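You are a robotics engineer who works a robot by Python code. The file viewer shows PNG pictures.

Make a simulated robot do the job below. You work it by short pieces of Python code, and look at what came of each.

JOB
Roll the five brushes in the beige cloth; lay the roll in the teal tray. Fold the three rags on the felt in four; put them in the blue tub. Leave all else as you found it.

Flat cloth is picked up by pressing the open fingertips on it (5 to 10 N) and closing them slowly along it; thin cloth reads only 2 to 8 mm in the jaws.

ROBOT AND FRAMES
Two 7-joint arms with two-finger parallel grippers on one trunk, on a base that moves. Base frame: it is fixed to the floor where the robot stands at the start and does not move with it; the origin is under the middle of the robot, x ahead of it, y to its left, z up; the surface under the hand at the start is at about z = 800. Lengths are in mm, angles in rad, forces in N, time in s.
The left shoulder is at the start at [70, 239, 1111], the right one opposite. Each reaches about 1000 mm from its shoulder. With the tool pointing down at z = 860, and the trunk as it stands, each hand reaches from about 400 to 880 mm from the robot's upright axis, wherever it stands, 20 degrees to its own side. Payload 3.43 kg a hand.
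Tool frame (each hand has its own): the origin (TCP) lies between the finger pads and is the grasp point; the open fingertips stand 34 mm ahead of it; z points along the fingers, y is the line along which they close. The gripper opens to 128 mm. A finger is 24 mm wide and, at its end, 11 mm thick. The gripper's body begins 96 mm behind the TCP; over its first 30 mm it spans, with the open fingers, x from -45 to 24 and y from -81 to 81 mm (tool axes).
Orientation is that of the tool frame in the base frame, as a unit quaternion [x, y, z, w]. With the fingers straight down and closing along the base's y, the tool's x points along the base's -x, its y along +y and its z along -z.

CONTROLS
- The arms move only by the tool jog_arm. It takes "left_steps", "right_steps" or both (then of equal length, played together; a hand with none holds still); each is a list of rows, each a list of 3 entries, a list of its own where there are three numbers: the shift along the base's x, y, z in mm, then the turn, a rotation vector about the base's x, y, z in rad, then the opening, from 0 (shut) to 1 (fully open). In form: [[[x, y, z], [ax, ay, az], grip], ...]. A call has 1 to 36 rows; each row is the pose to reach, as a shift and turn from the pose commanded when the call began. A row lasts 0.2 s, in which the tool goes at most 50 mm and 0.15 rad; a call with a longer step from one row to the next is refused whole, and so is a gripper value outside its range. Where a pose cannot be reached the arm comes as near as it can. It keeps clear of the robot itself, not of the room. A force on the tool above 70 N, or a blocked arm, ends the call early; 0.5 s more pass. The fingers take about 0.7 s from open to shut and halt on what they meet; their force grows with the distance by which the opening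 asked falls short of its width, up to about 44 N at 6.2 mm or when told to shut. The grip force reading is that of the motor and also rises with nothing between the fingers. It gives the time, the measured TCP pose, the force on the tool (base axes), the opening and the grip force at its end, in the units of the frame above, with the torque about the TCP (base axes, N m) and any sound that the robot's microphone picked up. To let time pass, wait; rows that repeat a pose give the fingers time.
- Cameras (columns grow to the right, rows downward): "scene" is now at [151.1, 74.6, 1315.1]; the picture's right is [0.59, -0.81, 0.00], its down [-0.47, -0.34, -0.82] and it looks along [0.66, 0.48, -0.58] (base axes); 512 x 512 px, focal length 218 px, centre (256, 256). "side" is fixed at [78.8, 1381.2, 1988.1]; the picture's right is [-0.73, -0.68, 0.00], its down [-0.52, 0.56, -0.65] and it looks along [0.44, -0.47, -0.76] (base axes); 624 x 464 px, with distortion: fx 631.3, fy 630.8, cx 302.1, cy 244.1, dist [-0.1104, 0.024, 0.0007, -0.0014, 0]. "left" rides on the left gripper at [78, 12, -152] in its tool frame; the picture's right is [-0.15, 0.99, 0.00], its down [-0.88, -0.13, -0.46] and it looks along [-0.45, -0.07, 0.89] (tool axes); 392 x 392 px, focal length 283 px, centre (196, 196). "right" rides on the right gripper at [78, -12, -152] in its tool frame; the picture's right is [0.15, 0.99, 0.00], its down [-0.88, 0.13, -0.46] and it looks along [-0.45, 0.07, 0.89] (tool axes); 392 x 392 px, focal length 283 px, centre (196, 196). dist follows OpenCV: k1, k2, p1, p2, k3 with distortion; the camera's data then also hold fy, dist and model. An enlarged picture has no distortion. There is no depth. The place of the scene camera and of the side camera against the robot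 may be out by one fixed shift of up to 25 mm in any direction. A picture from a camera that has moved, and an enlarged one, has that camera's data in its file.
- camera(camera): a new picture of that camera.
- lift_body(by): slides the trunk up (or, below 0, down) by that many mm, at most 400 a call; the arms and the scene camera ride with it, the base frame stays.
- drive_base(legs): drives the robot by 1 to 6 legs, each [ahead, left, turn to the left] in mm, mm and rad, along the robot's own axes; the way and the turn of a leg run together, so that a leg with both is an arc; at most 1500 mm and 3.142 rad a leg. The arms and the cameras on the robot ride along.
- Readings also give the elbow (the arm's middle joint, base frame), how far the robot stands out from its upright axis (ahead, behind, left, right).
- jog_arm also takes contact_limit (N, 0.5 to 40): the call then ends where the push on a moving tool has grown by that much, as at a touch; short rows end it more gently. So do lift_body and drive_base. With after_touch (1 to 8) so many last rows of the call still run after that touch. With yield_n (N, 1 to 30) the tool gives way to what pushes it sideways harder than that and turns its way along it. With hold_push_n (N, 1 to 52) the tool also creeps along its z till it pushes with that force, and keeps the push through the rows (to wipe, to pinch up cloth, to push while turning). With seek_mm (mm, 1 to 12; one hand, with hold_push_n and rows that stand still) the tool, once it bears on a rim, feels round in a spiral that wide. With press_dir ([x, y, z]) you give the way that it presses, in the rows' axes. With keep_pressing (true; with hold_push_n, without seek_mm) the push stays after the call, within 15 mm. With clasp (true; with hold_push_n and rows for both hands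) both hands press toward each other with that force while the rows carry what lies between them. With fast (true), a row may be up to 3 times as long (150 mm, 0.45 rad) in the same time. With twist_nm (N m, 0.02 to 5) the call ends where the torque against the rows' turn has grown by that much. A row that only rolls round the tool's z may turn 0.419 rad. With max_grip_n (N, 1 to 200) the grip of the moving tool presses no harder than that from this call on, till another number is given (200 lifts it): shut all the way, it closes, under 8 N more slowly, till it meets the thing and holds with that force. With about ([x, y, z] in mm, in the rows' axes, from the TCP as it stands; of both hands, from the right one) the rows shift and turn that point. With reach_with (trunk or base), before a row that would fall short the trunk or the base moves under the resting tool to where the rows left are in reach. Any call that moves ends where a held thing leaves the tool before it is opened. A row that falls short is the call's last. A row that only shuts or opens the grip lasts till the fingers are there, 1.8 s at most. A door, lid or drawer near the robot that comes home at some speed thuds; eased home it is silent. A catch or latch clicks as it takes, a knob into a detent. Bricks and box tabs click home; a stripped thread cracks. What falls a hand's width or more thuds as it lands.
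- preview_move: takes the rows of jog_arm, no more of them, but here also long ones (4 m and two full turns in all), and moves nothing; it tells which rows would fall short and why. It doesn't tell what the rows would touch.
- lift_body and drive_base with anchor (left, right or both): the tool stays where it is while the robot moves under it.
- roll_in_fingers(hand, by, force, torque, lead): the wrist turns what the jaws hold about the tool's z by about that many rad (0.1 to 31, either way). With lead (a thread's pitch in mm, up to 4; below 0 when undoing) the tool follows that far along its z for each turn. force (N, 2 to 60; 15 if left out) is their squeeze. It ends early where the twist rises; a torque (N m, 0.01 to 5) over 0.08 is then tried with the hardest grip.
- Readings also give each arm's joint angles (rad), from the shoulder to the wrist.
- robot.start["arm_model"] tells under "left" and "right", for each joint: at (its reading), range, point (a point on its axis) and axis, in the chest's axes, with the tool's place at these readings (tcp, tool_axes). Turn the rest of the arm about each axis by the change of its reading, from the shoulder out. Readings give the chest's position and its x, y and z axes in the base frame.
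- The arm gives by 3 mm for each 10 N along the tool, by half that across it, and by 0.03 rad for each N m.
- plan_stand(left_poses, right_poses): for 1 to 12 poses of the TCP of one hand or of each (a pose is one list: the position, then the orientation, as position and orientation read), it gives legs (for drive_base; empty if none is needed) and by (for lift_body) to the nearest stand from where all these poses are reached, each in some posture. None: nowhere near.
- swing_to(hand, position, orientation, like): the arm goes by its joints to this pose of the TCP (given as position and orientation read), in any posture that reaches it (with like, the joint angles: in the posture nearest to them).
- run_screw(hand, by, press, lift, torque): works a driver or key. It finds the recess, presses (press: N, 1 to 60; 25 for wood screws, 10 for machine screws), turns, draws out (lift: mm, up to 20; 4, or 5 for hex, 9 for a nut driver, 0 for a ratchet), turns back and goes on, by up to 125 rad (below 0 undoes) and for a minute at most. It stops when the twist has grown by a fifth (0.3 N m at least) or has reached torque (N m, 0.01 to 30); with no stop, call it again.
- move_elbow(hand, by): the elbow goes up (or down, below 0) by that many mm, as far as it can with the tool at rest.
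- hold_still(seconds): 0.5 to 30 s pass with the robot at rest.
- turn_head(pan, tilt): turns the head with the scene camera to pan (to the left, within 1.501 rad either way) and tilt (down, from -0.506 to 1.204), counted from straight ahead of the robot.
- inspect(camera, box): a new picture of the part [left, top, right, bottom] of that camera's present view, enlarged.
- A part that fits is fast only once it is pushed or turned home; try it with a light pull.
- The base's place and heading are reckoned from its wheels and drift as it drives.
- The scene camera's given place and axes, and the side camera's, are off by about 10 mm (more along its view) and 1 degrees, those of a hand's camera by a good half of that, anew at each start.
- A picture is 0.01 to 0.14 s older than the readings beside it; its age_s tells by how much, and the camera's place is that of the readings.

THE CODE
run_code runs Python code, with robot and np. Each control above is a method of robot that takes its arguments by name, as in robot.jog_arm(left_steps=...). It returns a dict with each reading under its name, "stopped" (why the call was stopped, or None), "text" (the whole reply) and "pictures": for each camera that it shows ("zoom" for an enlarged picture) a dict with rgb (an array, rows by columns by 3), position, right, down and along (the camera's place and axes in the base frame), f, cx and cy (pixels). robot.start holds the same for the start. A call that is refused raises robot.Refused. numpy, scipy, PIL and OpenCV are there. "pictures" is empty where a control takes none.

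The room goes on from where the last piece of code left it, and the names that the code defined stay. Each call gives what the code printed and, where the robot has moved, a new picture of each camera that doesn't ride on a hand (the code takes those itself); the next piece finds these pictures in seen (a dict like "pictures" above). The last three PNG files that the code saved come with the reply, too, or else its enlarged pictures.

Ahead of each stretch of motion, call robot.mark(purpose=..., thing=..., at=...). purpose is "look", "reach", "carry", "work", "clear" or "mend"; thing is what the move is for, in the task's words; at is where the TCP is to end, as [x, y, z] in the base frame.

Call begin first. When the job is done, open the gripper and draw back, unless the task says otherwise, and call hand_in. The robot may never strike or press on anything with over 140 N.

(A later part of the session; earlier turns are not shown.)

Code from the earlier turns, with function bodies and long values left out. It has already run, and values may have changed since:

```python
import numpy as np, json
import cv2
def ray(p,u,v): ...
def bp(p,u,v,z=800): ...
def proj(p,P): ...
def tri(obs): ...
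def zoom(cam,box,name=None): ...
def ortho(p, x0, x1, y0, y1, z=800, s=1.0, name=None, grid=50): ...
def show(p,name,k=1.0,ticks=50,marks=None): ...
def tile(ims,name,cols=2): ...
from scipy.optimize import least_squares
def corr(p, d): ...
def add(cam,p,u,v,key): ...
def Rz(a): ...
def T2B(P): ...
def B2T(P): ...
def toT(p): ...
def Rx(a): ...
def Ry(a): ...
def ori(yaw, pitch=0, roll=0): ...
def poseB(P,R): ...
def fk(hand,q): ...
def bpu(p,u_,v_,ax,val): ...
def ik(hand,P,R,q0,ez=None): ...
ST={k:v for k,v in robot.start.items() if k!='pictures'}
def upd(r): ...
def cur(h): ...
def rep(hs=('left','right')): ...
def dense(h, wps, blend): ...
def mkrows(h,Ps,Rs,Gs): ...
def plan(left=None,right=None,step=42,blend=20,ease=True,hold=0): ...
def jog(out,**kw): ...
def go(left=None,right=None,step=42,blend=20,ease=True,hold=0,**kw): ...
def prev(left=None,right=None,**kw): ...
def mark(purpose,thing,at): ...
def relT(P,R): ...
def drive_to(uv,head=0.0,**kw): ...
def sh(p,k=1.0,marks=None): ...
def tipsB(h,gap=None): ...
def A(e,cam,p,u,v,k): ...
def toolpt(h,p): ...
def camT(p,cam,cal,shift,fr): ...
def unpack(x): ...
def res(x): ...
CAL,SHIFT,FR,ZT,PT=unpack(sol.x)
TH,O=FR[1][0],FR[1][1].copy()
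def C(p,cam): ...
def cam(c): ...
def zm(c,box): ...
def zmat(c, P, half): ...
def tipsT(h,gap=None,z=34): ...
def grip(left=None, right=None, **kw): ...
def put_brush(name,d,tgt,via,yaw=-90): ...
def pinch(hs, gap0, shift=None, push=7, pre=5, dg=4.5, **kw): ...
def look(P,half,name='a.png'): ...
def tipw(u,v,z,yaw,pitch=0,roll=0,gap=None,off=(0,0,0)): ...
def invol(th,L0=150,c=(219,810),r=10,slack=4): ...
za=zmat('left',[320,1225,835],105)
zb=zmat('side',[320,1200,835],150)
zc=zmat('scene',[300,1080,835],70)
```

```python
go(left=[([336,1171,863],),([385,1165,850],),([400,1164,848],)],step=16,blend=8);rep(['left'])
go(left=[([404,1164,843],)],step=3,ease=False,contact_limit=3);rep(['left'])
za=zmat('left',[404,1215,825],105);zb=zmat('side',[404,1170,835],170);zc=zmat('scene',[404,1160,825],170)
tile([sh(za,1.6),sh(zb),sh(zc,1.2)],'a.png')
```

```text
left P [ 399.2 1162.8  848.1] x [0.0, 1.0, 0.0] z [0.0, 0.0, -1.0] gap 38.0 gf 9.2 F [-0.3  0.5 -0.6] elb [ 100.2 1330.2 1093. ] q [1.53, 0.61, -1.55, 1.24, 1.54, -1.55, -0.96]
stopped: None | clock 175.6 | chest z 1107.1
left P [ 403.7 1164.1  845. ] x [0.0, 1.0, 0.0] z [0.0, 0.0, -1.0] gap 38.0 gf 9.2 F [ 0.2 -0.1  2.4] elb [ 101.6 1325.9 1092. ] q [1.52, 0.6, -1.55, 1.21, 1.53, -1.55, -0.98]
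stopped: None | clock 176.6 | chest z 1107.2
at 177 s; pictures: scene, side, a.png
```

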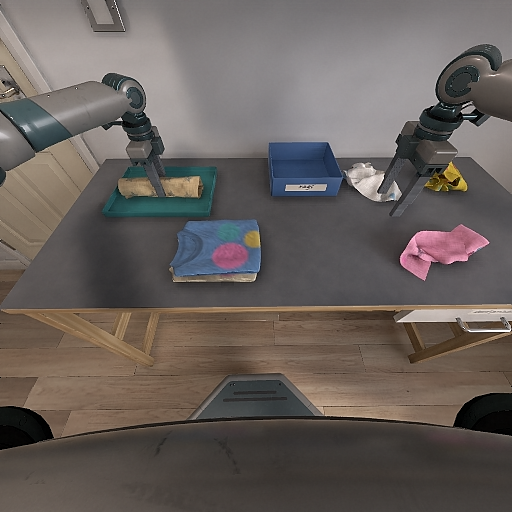

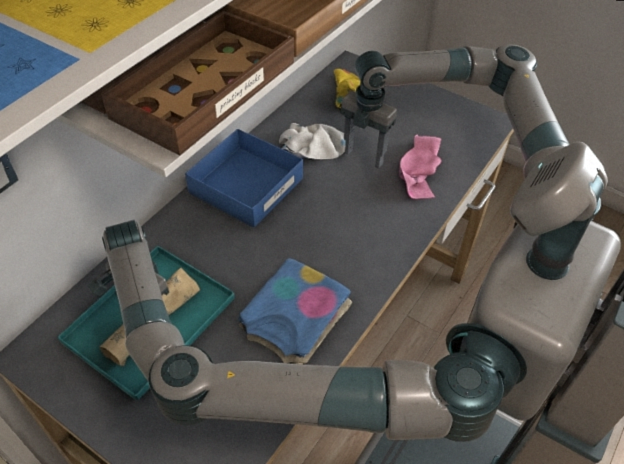

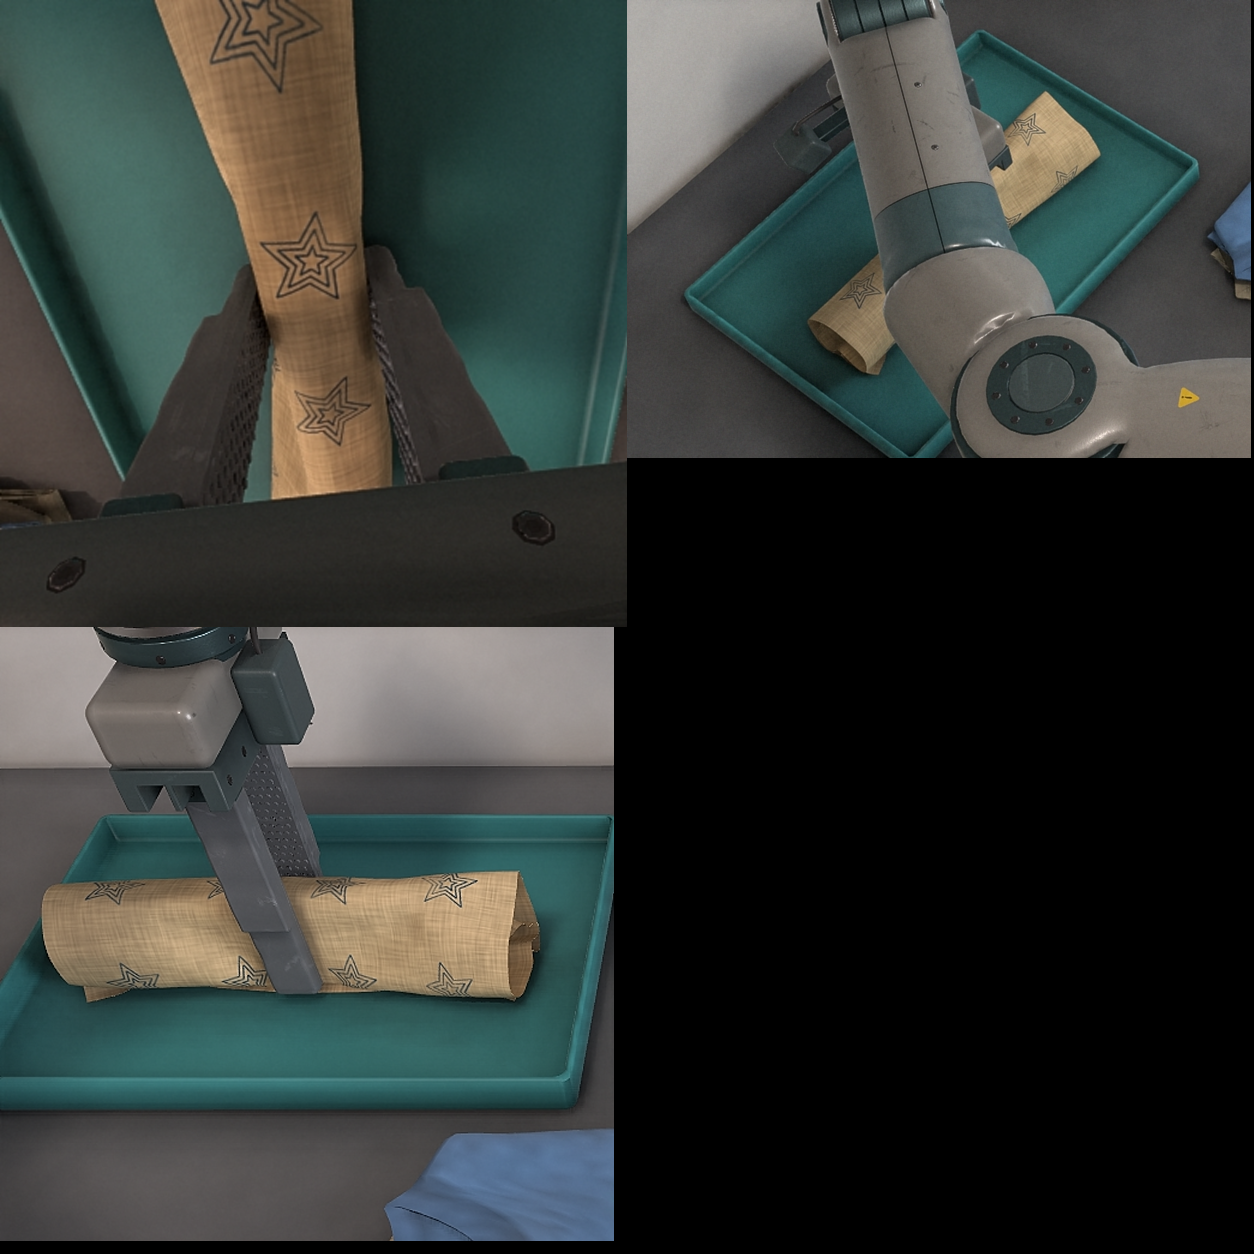

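```python
mark('clear','roll',[330,1130,925])
grip(left=[42,47,53,61,72,84]);rep(['left'])
za=zmat('left',[404,1215,825],105)
go(left=[([404,1164,912],),([200,1060,930],ori(-70),60)],right=[([300,600,925],None,50),([388,699,920],None,38),([388,699,860],None,36)],step=36,blend=15);rep()
zb=zmat('side',[404,1170,835],170);zc=zmat('scene',[404,1160,825],170);zd=zmat('side',[404,1290,830],45);ze=zmat('scene',[404,1035,830],45)
tile([sh(zb),sh(zc),sh(zd),sh(ze)],'a.png')
```

```text
left P [ 405.  1163.9  842.8] x [0.0, 1.0, -0.0] z [-0.0, -0.0, -1.0] gap 84.0 gf 0.2 F [ 0.5 -0.1  0. ] elb [ 102.4 1324.8 1094. ] q [1.52, 0.6, -1.56, 1.2, 1.54, -1.54, -0.98]
stopped: None | clock 179.2 | chest z 1112.5
left P [ 199.4 1061.2  930.2] x [-0.35, 0.94, 0.0] z [0.0, 0.0, -1.0] gap 59.3 gf 0.1 F [0.4 0.5 0.5] elb [  68.6 1372.7 1139. ] q [1.66, 0.73, -1.51, 2.03, 1.67, -1.65, 0.07]
right P [387.7 699.9 859.9] x [0.0, -1.0, 0.0] z [0.0, -0.0, -1.0] gap 36.5 gf 0.0 F [ 0.4 -0.1  0.6] elb [ 136.9  466.5 1107. ] q [1.57, 0.47, -1.59, 1.32, 1.57, -1.54, -0.72]
stopped: None | clock 182.5 | chest z 1108.2
at 183 s; pictures: scene, side, a.png
```

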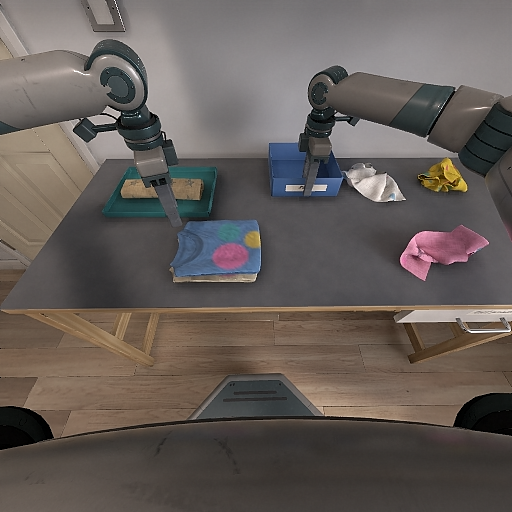

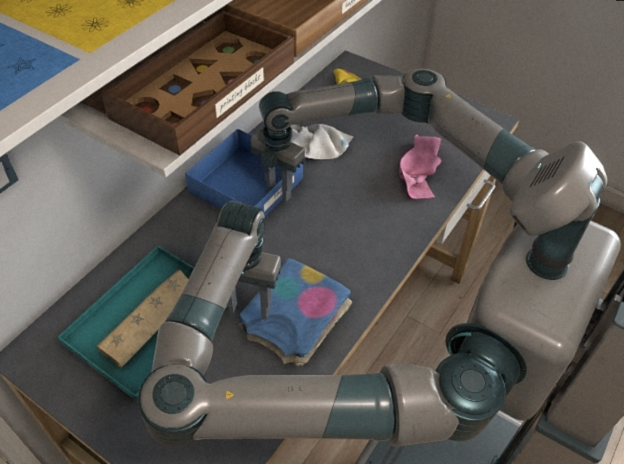

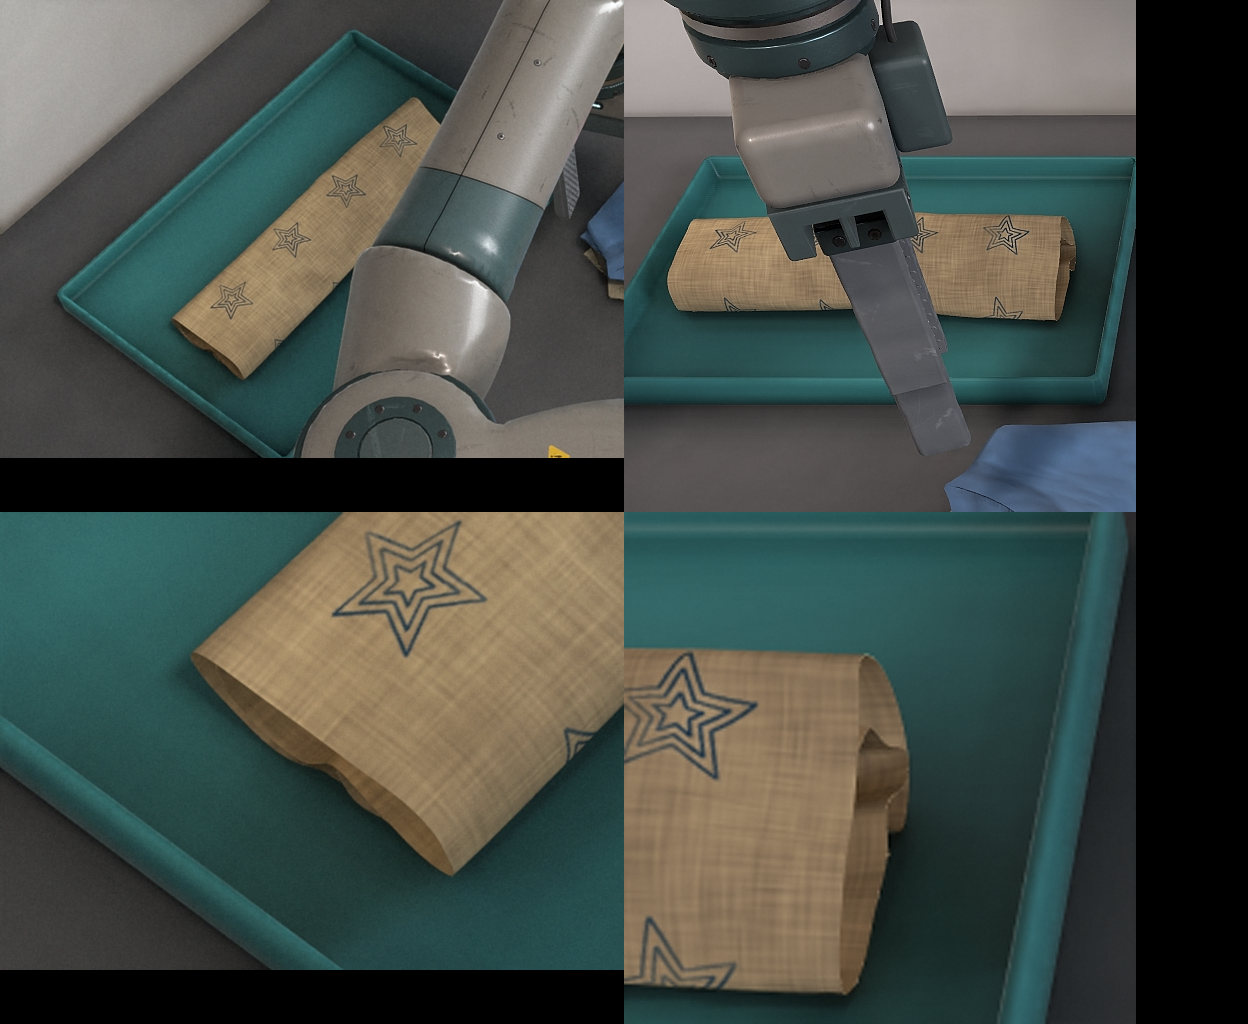

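```python
mark('carry','blue tub',[268,697.5,860])
go(right=[(None,None,0)],step=200,max_grip_n=25);rep(['right'])
if ST['right_finger_gap']>2:
    go(right=[([388,699.5,873],),([268,697.5,873],),([268,697.5,859.5],)],step=22,blend=6,hold=1);rep(['right'])
    mark('clear','blue tub',[268,697.5,925])
    go(right=[(None,None,34)],step=200,max_grip_n=200)
    go(right=[([268,697.5,925],),([200,690,935],ori(70),60)],blend=12);rep(['right'])
a=zmat('side',[370,700,830],200)
r1=zmat('side',[160,360,815],140);r2=zmat('scene',[160,360,815],140);r3=zmat('side',[470,320,815],210);r4=zmat('scene',[470,320,815],240)
tile([sh(r1),sh(r2),sh(r3),sh(r4)],'a.png')
ortho(cam('side'),-20,640,-20,1400,800,0.95,'b.png',100);
```

```text
right P [388.1 699.1 859.8] x [0.0, -1.0, 0.0] z [-0.0, -0.0, -1.0] gap 3.8 gf 25.8 F [-0.2  0.   0.6] elb [ 137.1  467.4 1107. ] q [1.57, 0.47, -1.59, 1.31, 1.57, -1.55, -0.72]
stopped: None | clock 184.3 | chest z 1108.3
right P [267.6 697.3 859.9] x [0.0, -1.0, 0.0] z [-0.0, -0.0, -1.0] gap 3.8 gf 26.0 F [ 0.   0.  -1.1] elb [ 103.  400. 1113.] q [1.58, 0.65, -1.62, 1.81, 1.57, -1.53, -0.4]
stopped: None | clock 186.6 | chest z 1108.8
right P [200.2 689.3 934.8] x [-0.34, -0.94, -0.0] z [0.0, -0.0, -1.0] gap 59.7 gf 0.1 F [0.3 0.1 0.4] elb [  81.1  371.1 1156. ] q [1.71, 0.72, -1.57, 2.04, 1.7, -1.61, 0.1]
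stopped: None | clock 189.2 | chest z 1108.3
at 189 s; pictures: scene, side, a.png, b.png
```

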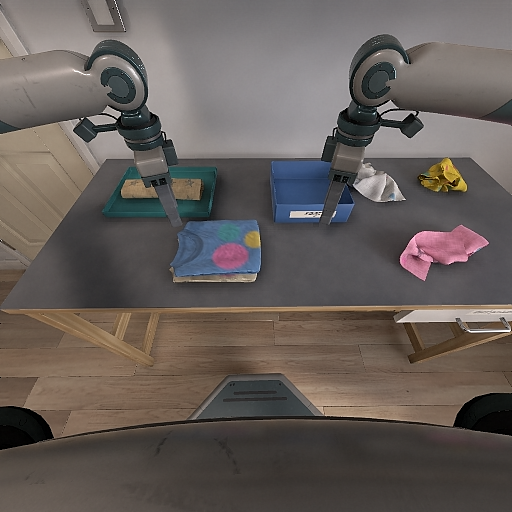

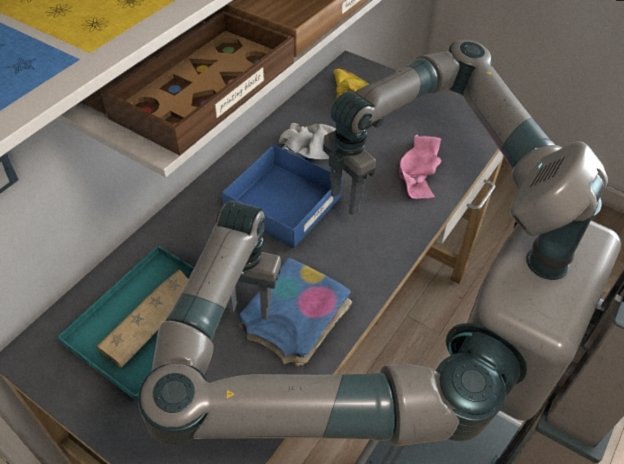

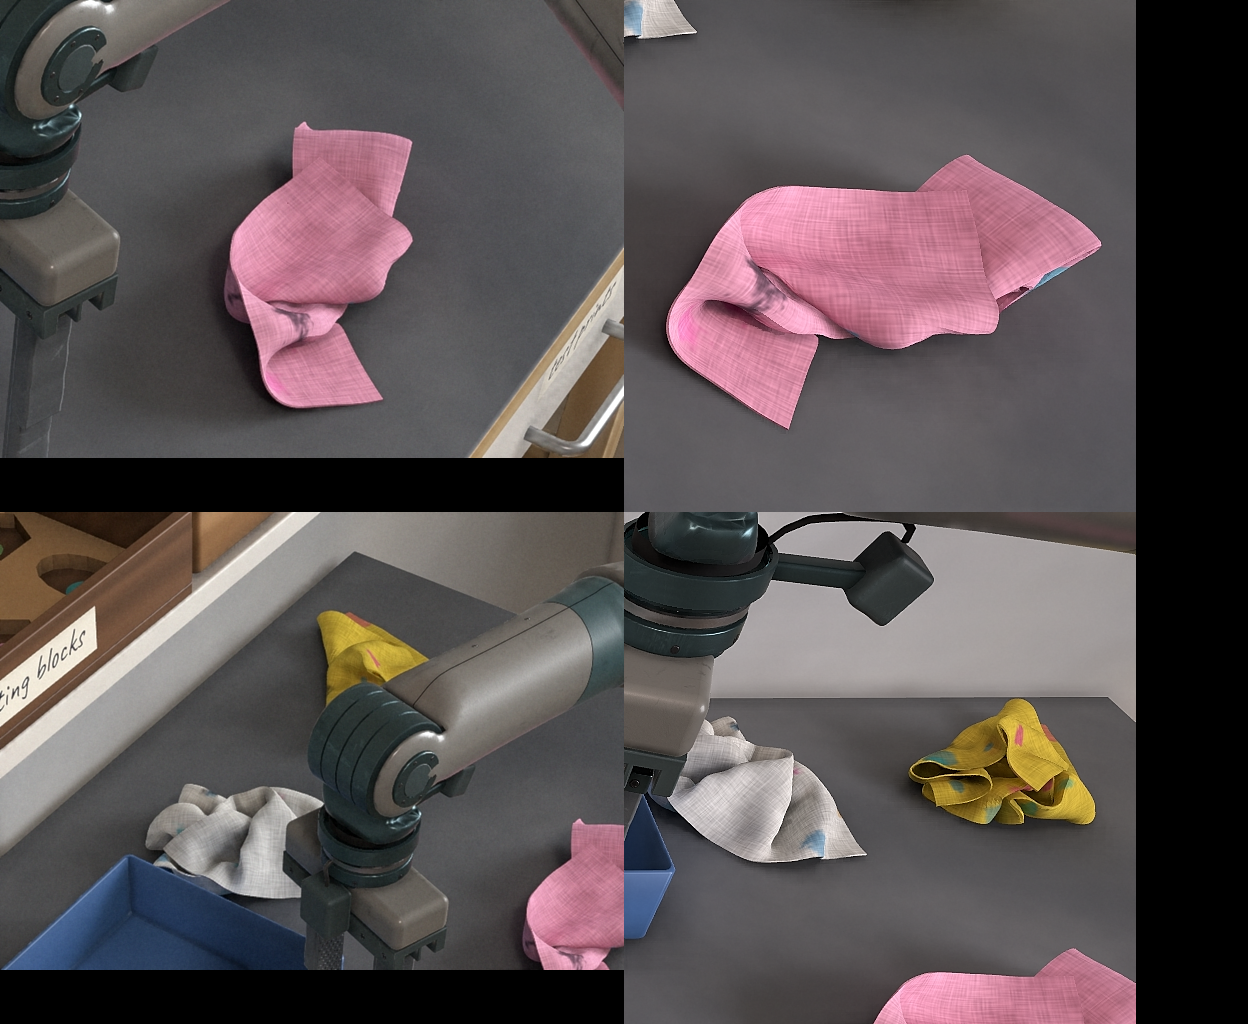

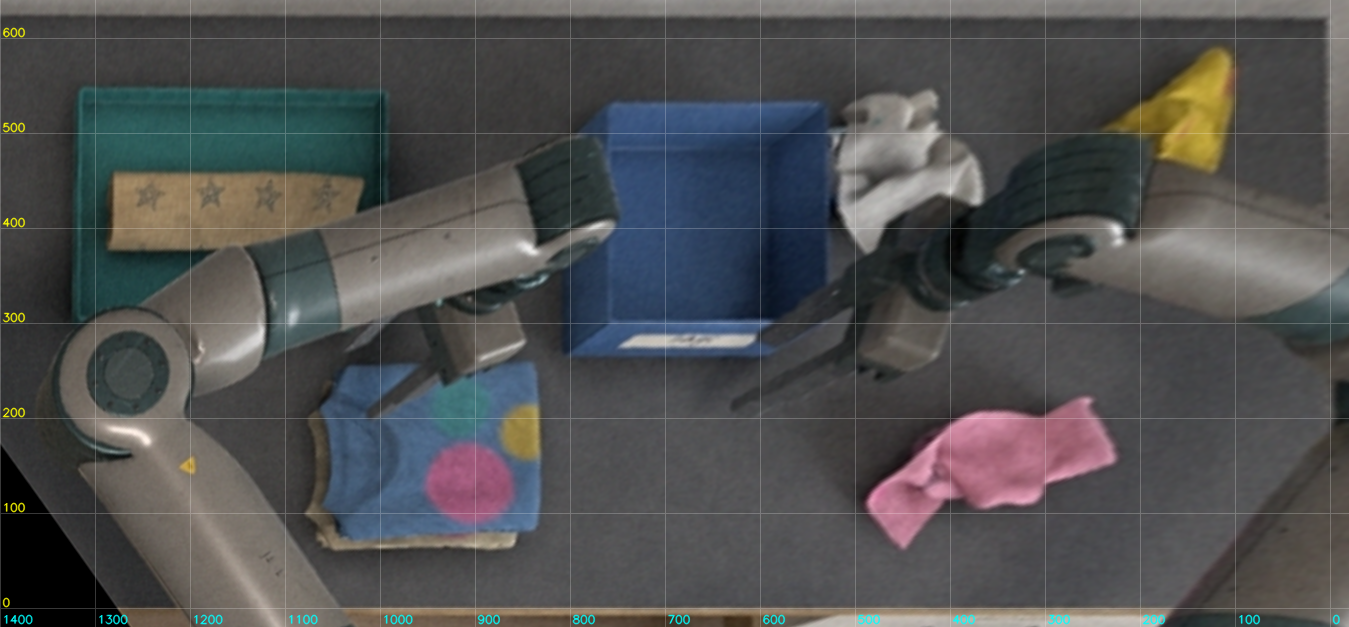

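```python
mark('reach','pink rag',[165,180,935])
drive_to([-375,345]);rep()
p=cam('scene')
tile([sh(cam('left'),1.6),sh(cam('right'),1.6)],'a.png')
```

```text
robot at [-371.8  344.7    0. ] 0.17082309800506432 None
left P [160.4 541.3 929.8] x [-0.34, 0.94, 0.0] z [0.0, 0.0, -1.0] gap 59.3 gf 0.0 F [1.  0.  0.4] elb [  30.7  852.1 1141. ] q [1.66, 0.73, -1.52, 2.02, 1.67, -1.65, 0.07]
right P [160.3 169.7 934.9] x [-0.35, -0.94, -0.0] z [0.0, -0.0, -1.0] gap 59.7 gf 0.0 F [ 0.3  0.1 -0.3] elb [  40.2 -149.  1155. ] q [1.71, 0.72, -1.57, 2.03, 1.7, -1.61, 0.1]
stopped: None | clock 192.3 | chest z 1108.3
at 192 s; pictures: scene, side, a.png
```

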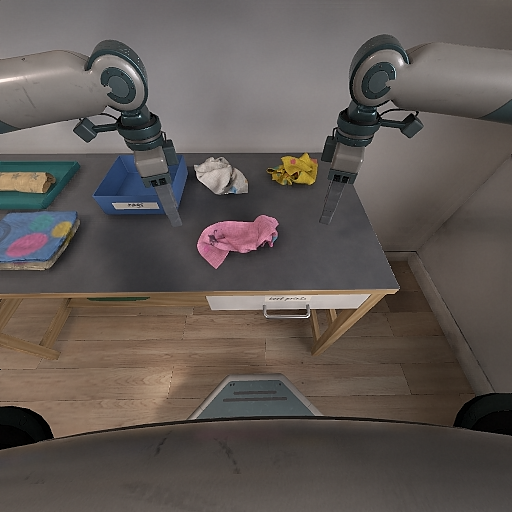

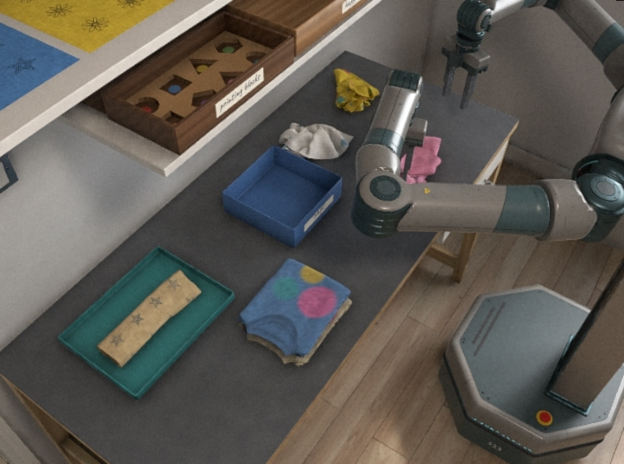

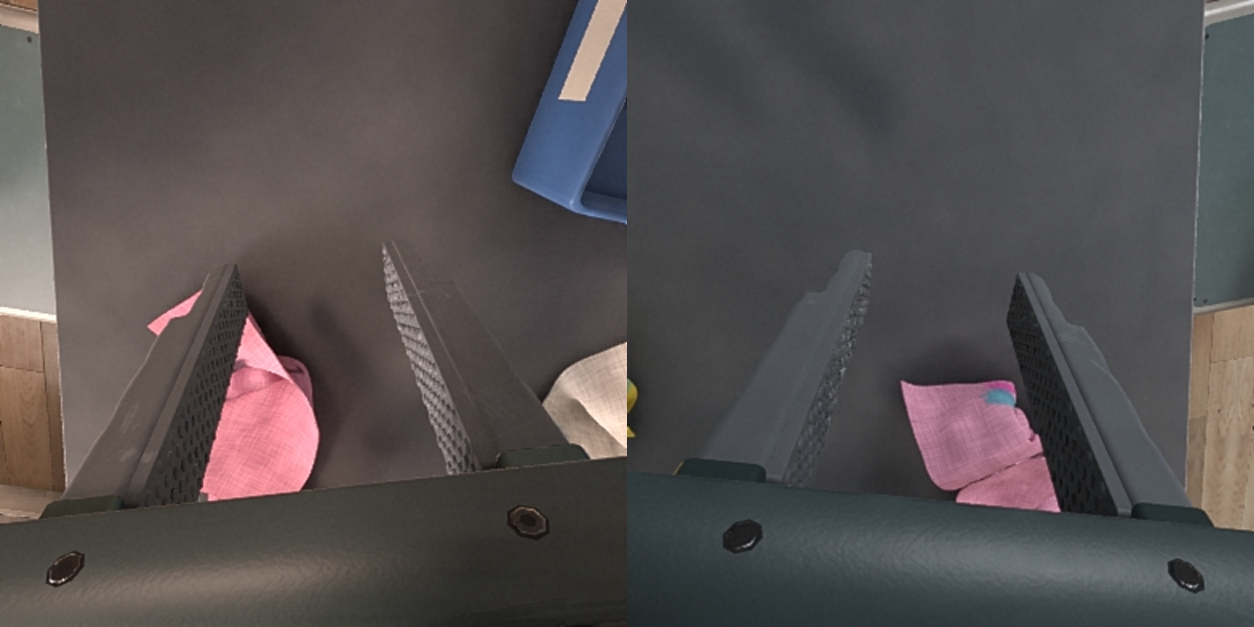

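```python
m1=zoom('scene',[335,230,421,316]);m2=zoom('scene',[262,125,362,225]);m3=zoom('scene',[190,190,290,290]);m4=zoom('scene',[180,135,266,221])
m5=zoom('left',[0,130,160,290]);m6=zoom('right',[150,170,390,392])
tile([sh(m1,1.2),sh(m2,1.2),sh(m3,1.2),sh(m4,1.2),sh(m5,1.5),sh(m6,1.5)],'a.png')
```

```text
at 192 s; pictures: a.png
```

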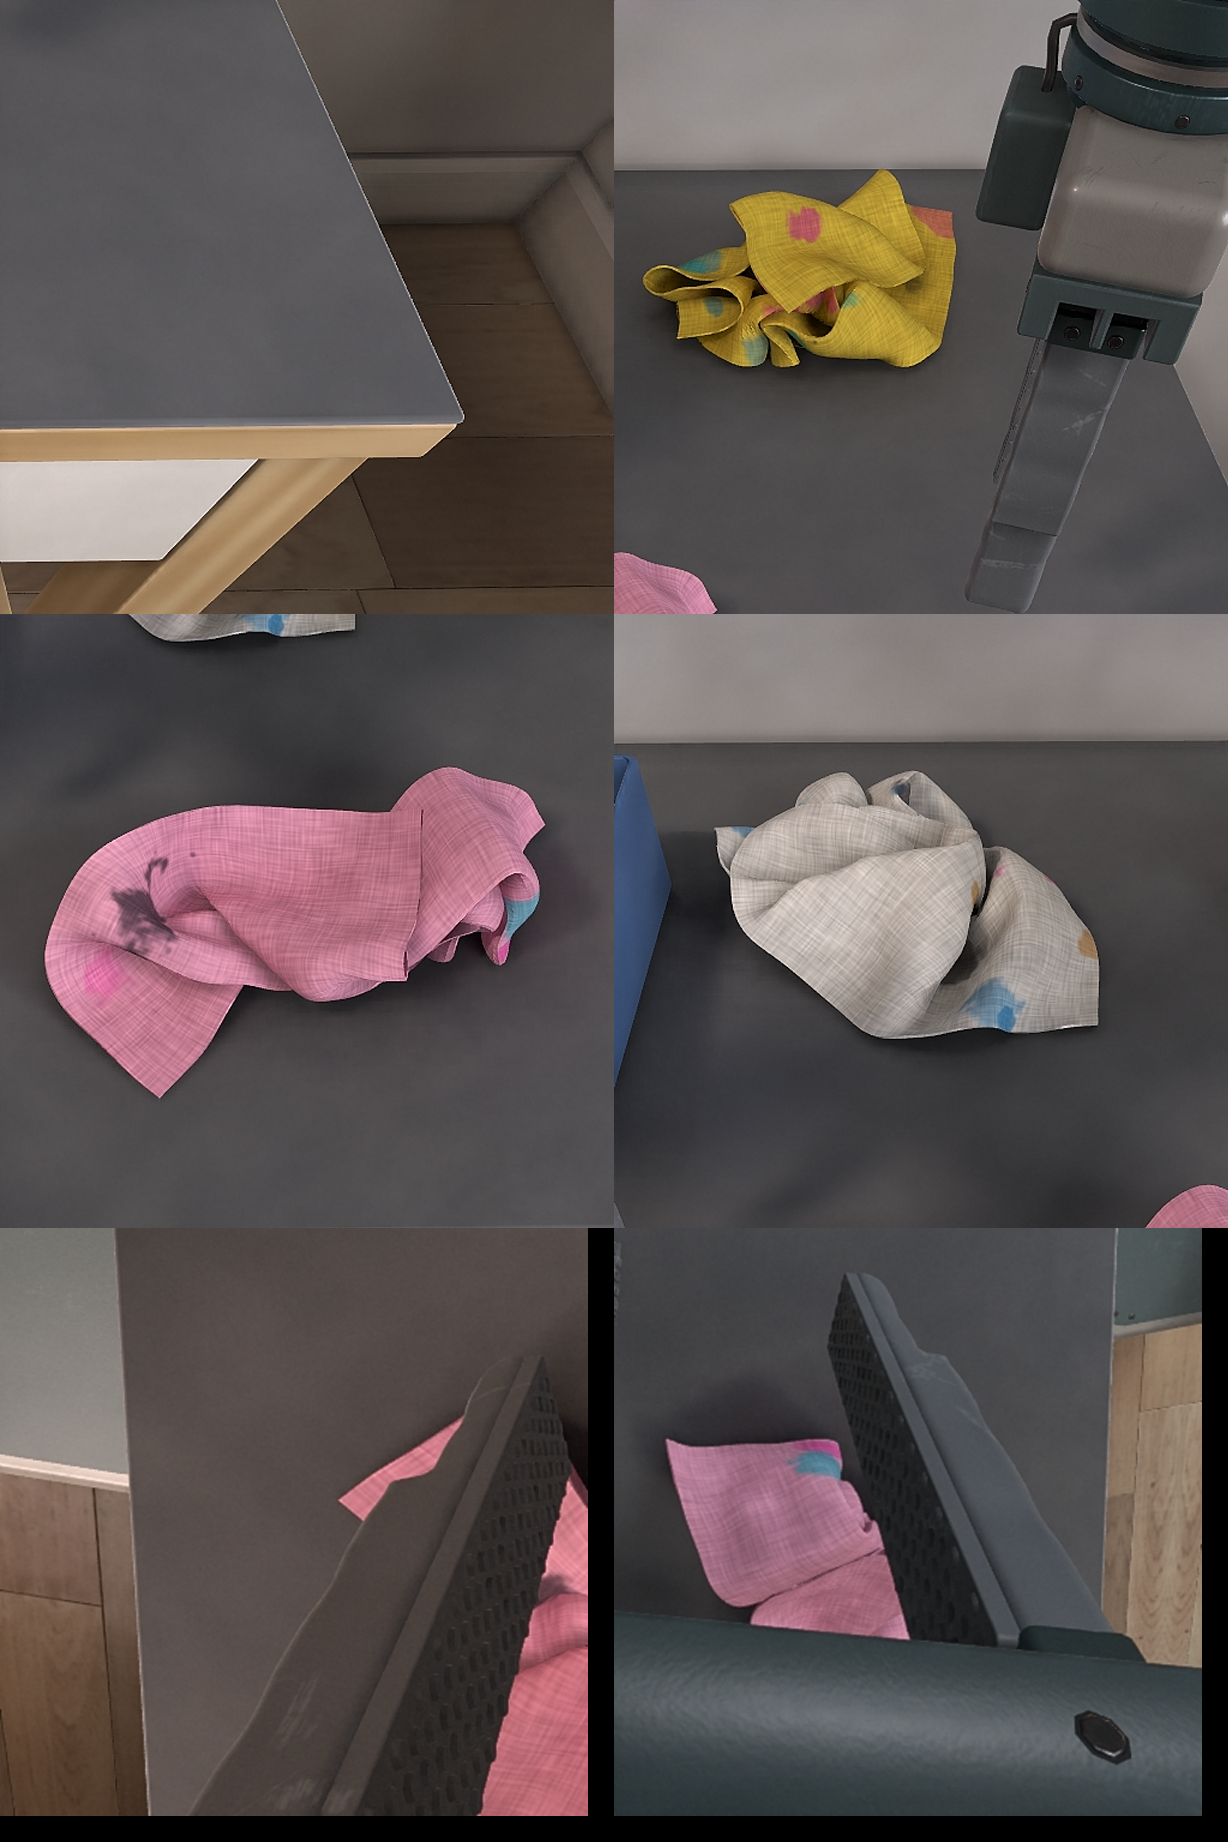

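```python
fit=[('scene',m1,463/1.2,417/1.2,PT['tFR']),('scene',m3,160/1.2,(1098-614)/1.2,PT['pk']),('scene',m4,(1098-614)/1.2,(1024-614)/1.2,PT['wh']),('left',m5,338/1.5,(1500-1228)/1.5,PT['pk'])]
lines=[('left',m5,116/1.5,2,0),('left',m5,143/1.5,(1810-1228)/1.5,0),('right',m6,(1115-614)/1.5,2,0),('right',m6,(1102/1.0-614)/1.5,(1620-1228)/1.5,0),('scene',m1,2,421/1.2,0),('scene',m4,30,(742-614)/1.2,622.8),('scene',m2,5,169/1.2,622.8)]
def rf(x):
    fr=(TH+x[0],O+[x[1],x[2],0]);r=[]
    for c_,p,u,v,P in fit: r+=list((bp(camT(p,c_,CAL,SHIFT,fr),u,v,P[2])-P)[:2])
    for c_,p,u,v,uu in lines: r.append((bp(camT(p,c_,CAL,SHIFT,fr),u,v,799)[0]-uu)*(.5 if uu else 1))
    return r
print(np.array(rf([0,0,0])));s_=least_squares(rf,[0,0,0.],x_scale=[.01,1,1]);print(np.degrees(s_.x[0]),s_.x[1:],s_.fun)
r2T=r2;r1T=r1
TH,O=TH+s_.x[0],O+[s_.x[1],s_.x[2],0]
m3T=C(m3,'scene');m6T=C(m6,'right')
print('A',tri([(m3T,160/1.2,484/1.2),(r1,382,400),(r2,789-624,429)]))
print('B',tri([(m3T,422/1.2,(811-614)/1.2),(r1,321,158),(r2,969-624,191)]))
print('C',tri([(m3T,545/1.2,(823-614)/1.2),(r1,305,122),(m6T,(667-614)/1.5,(1439-1228)/1.5)]))
rep()
```

```text
[ 3.8 -2.2  1.8 -2.3  2.7 -0.6  2.2 -1.5  5.4  4.2  5.5  3.9  3.9  2.2  2.3]
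0.11696633085023365 [ 4.7 -1.2] [-0.6 -0.3 -1.7 -0.5 -1.   0.5 -1.3  0.3  2.   0.4  1.5  0.4 -0.2  0.6  0.4]
A (array([ 62.8, 447.8, 798.3]), [np.float64(0.9126511340660697), np.float64(0.2222153467535914), np.float64(0.927324932953478)])
B (array([172.2, 336.8, 854.6]), [np.float64(0.7880533783511396), np.float64(0.3499677630922032), np.float64(1.0092576637636748)])
C (array([208.1, 273.8, 814.7]), [np.float64(5.398308950860748), np.float64(6.008631894693209), np.float64(1.8317256786820764)])
left P [157.  542.9 929.8] x [-0.34, 0.94, 0.0] z [0.0, 0.0, -1.0] gap 59.3 gf 0.0 F [1.  0.  0.4] elb [  28.1  854.  1141. ] q [1.66, 0.73, -1.52, 2.02, 1.67, -1.65, 0.07]
right P [156.2 171.3 934.9] x [-0.35, -0.94, -0.0] z [0.0, -0.0, -1.0] gap 59.7 gf 0.0 F [ 0.3  0.1 -0.3] elb [  35.5 -147.2 1155. ] q [1.71, 0.72, -1.57, 2.03, 1.7, -1.61, 0.1]
stopped: None | clock 192.3 | chest z 1108.3
at 192 s; pictures: none, as the robot has not moved
```

```python
a=ortho(m3T,40,260,230,520,800,2.6,None,20);b=ortho(r1,40,260,230,520,800,2.6,None,20)
print('B right edge low',tri([(m3T,405/1.2,(980-614)/1.2),(r1,411,238),(r2,997-624,315)]))
# plane sweep for heights
def gray(p): 
    g=cv2.cvtColor(p['rgb'],cv2.COLOR_RGB2GRAY).astype(np.float32);return g-cv2.GaussianBlur(g,(0,0),4)
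def warp(p,g,X,Y,Z):
    q=proj(p,np.stack([X,Y,Z],-1).reshape(-1,3)).reshape(X.shape+(2,)).astype(np.float32)
    return cv2.remap(g,q[...,0]-.5,q[...,1]-.5,cv2.INTER_LINEAR)
def patchfit(views,u,v,zs,half=9):
    G=[gray(p) for p in views];best=[]
    uu,vv=np.meshgrid(np.arange(-half,half+.1,.6),np.arange(-half,half+.1,.6))
    for z in zs:
        for su in(-1,-.5,0,.5,1):
            for sv in(-.6,-.3,0,.3,.6):
                W=[warp(p,g,u+uu,v+vv,z+su*uu+sv*vv).ravel() for p,g in zip(views,G)]
                c=np.corrcoef(W);best.append((c[np.triu_indices(len(W),1)].mean(),z,su,sv))
    return sorted(best)[::-1][:2]
for u,v in [(160,350),(145,350),(130,350),(160,380),(140,380),(165,315),(185,310)]:
    print(u,v,[tuple(round(float(t),2) for t in x) for x in patchfit([m3T,r2],u,v,np.arange(805,865,1.))])
tile([a,b],'a.png')
```

```text
B right edge low (array([102.4, 345.3, 832.1]), [np.float64(4.800141342165308), np.float64(1.1022768791517448), np.float64(5.844739947064027)])
160 350 [(0.3, 811.0, -1.0, 0.3), (0.29, 812.0, -1.0, 0.3)]
145 350 [(0.26, 807.0, -1.0, -0.3), (0.24, 808.0, -1.0, -0.6)]
130 350 [(0.34, 819.0, -1.0, 0.6), (0.32, 816.0, -1.0, -0.3)]
160 380 [(0.56, 862.0, -1.0, 0.6), (0.55, 862.0, -0.5, 0.0)]
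140 380 [(0.3, 818.0, -1.0, 0.3), (0.24, 826.0, -1.0, -0.3)]
165 315 [(0.39, 859.0, 0.0, 0.0), (0.3, 861.0, 0.0, 0.3)]
185 310 [(0.36, 853.0, -0.5, 0.6), (0.35, 844.0, 0.5, 0.6)]
at 192 s; pictures: a.png
```

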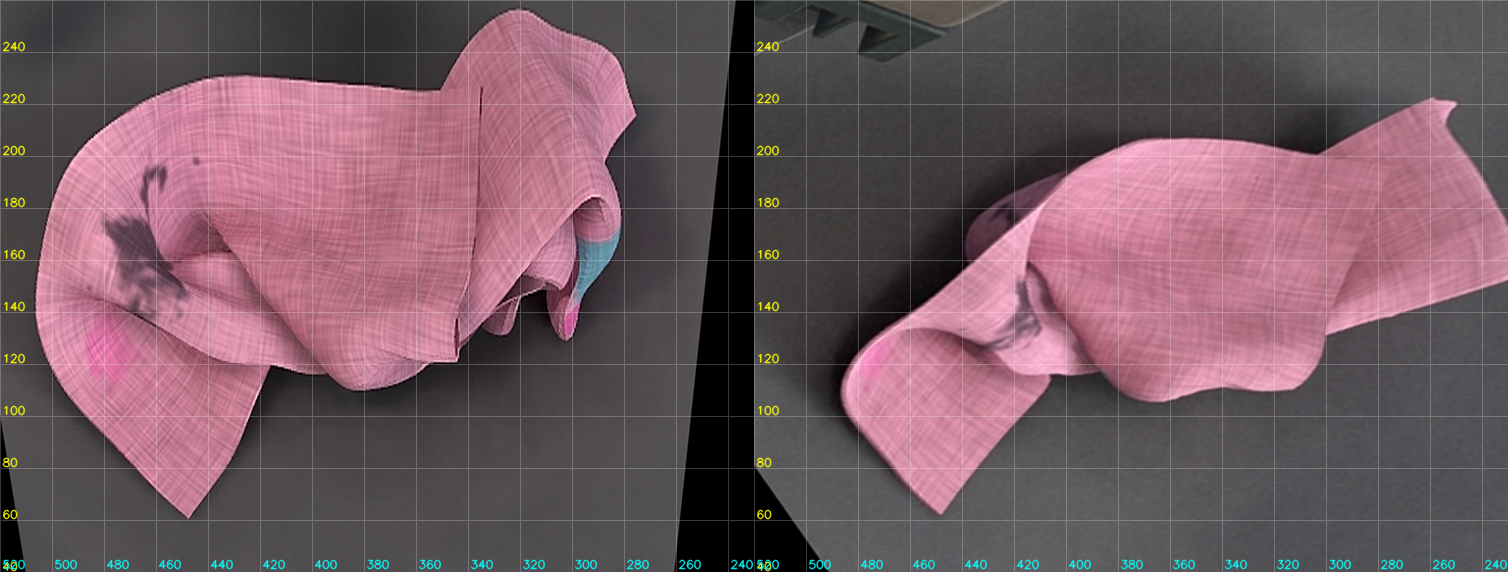

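```python
mark('reach','pink rag',[88,451,836])
go(left=[([95,460,900],ori(-83),36),([88.5,451,870],),([88.5,451,838],)],right=[([215,270,935],ori(90,15),40)],step=26,blend=10);rep()
tile([sh(zmat('left',[95,455,805],60),1.5),sh(zmat('scene',[140,380,820],140)),sh(cam('right'),1.5)],'a.png')
```

```text
left P [ 87.8 449.9 838.6] x [-0.13, 0.99, 0.0] z [0.0, 0.0, -1.0] gap 36.1 gf 0.2 F [0.3 0.1 0.8] elb [  71.8  787.1 1088. ] q [1.52, 0.55, -1.61, 2.19, 1.49, -1.55, 0.19]
right P [214.3 269.1 935. ] x [0.0, -1.0, 0.0] z [-0.26, -0.0, -0.97] gap 41.4 gf 0.0 F [ 0.5 -0.3 -0.5] elb [ 101.2  -23.1 1139. ] q [1.64, 0.4, -1.53, 1.53, 1.87, -1.75, -0.39]
stopped: None | clock 194.6 | chest z 1107.9
at 195 s; pictures: scene, side, a.png
```

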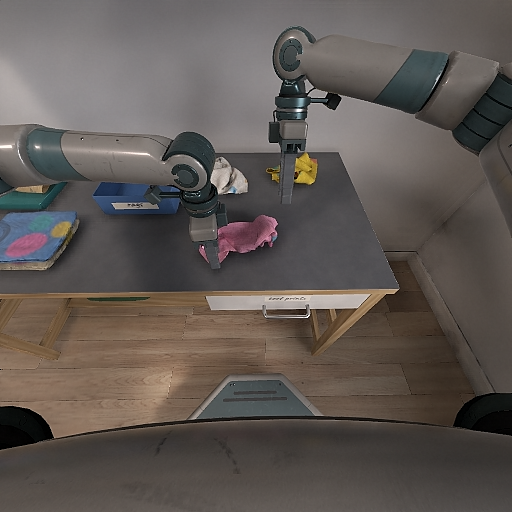

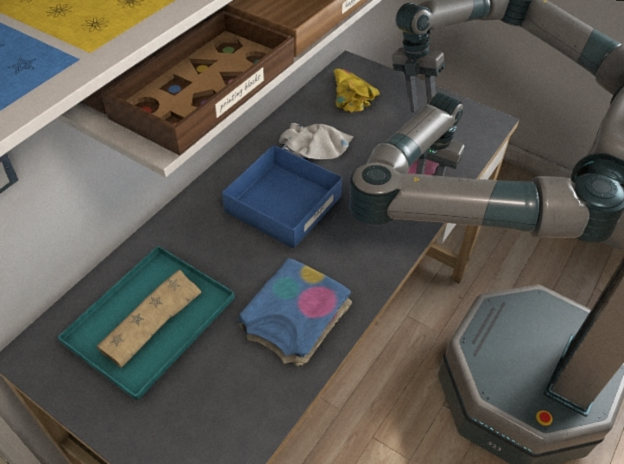

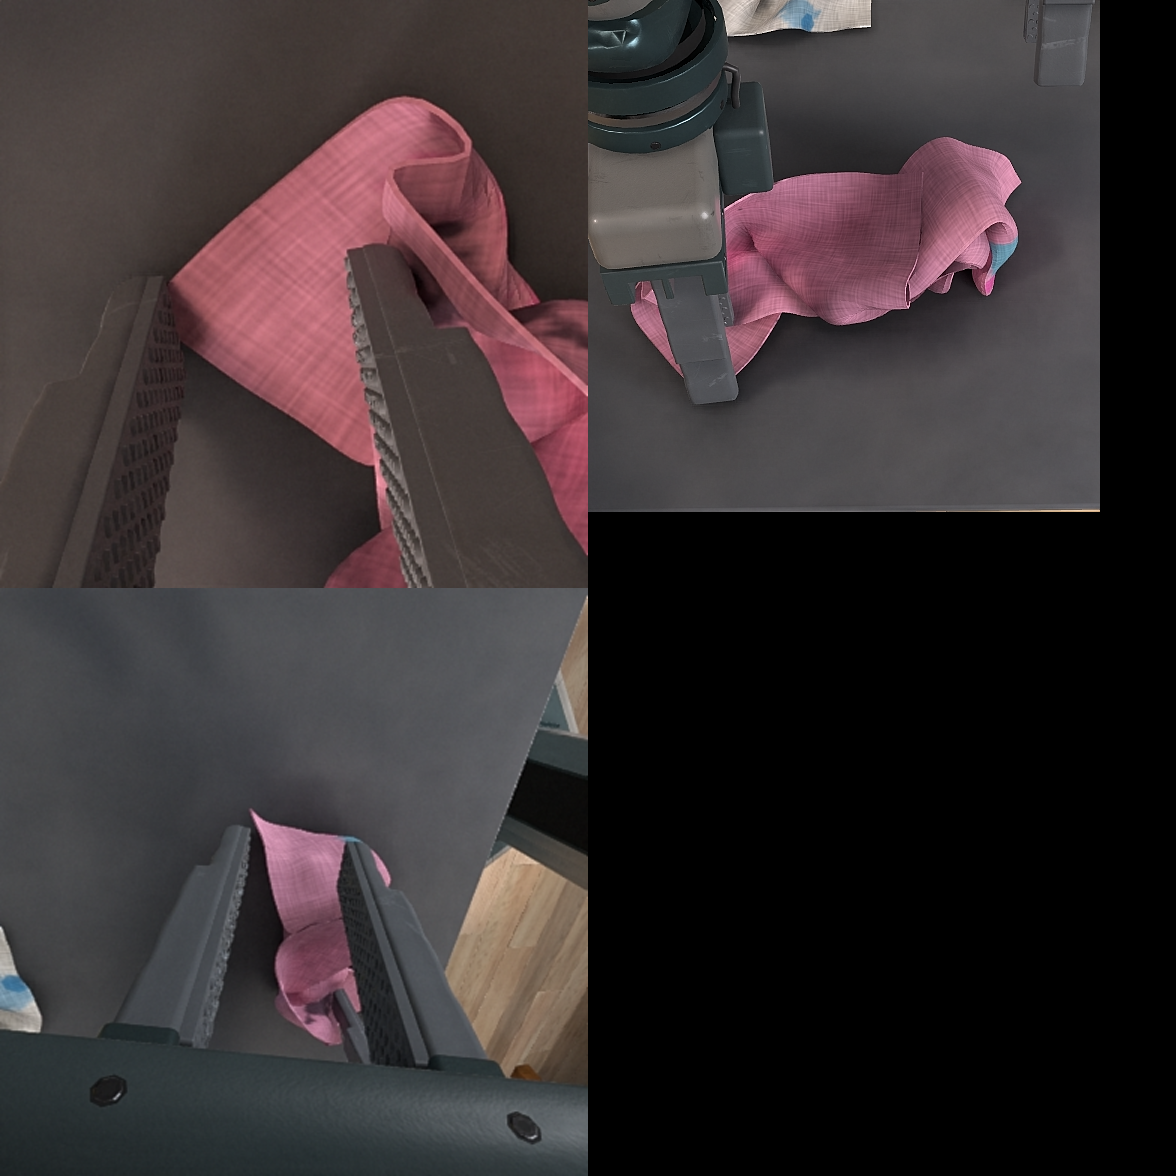

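```python
mark('work','pink rag',[88,450,835])
pinch(['left'],36);rep(['left'])
za=zmat('left',[95,455,805],60);zb=zmat('scene',[140,380,820],140);zc=zmat('right',[165,345,845],70)
tile([sh(za,1.5),sh(zb),sh(zc,1.5),sh(zmat('side',[150,340,830],110))],'a.png')
```

```text
left P [ 88.8 450.  836.6] x [-0.12, 0.99, -0.0] z [0.01, -0.0, -1.0] gap 0.0 gf 34.0 F [1.5 0.3 6.7] elb [  71.   788.2 1086. ] q [1.52, 0.55, -1.61, 2.19, 1.48, -1.54, 0.18]
stopped: None | clock 198.5 | chest z 1107.9
at 199 s; pictures: scene, side, a.png
```

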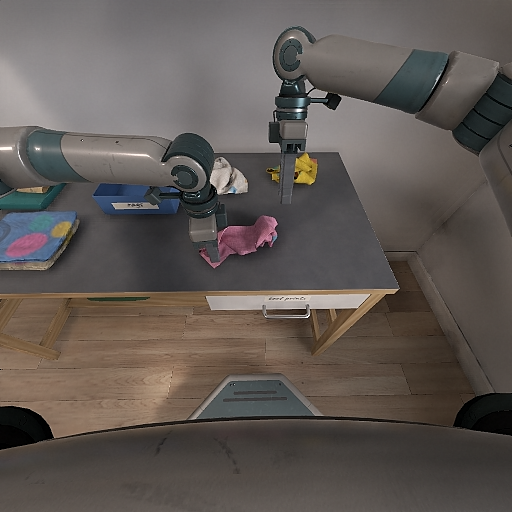

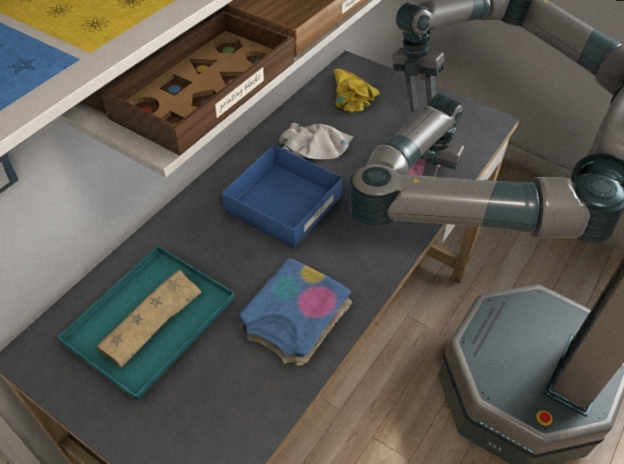

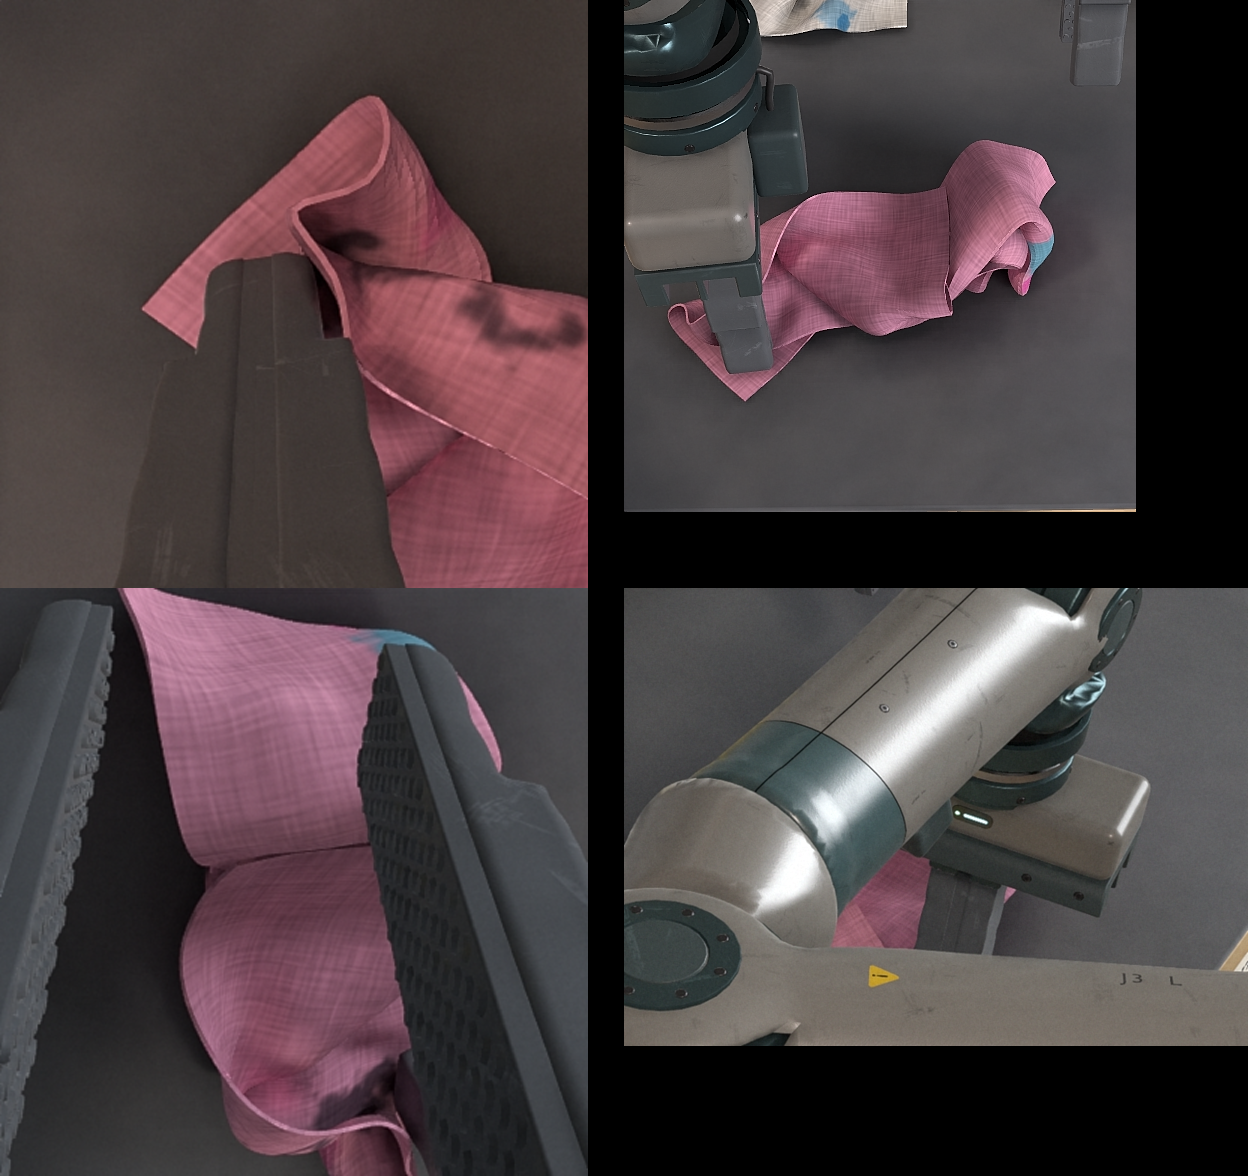

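```python
mark('mend','pink rag',[80,490,915])
go(left=[([86,450,880],None,12),([80,500,915],None,36)],step=28,blend=8);rep()
za=zmat('left',[130,400,820],110);zb=zmat('scene',[140,380,820],130);zc=zmat('right',[160,345,840],70);zd=zmat('side',[150,370,830],120)
tile([sh(za,1.6),sh(zb,1.2),sh(zc,1.6),sh(zd)],'a.png')
```

```text
left P [ 79.5 499.8 912.3] x [-0.12, 0.99, -0.01] z [-0.0, -0.01, -1.0] gap 36.1 gf 0.0 F [1.  0.6 0.5] elb [  41.3  836.6 1131. ] q [1.63, 0.68, -1.51, 2.26, 1.66, -1.62, 0.12]
right P [214.4 269.3 935.1] x [-0.0, -1.0, 0.0] z [-0.25, -0.0, -0.97] gap 41.4 gf 0.0 F [ 0.5  0.2 -0.2] elb [ 101.2  -23.1 1139. ] q [1.64, 0.4, -1.53, 1.53, 1.87, -1.75, -0.39]
stopped: None | clock 200.1 | chest z 1107.9
at 200 s; pictures: scene, side, a.png
```

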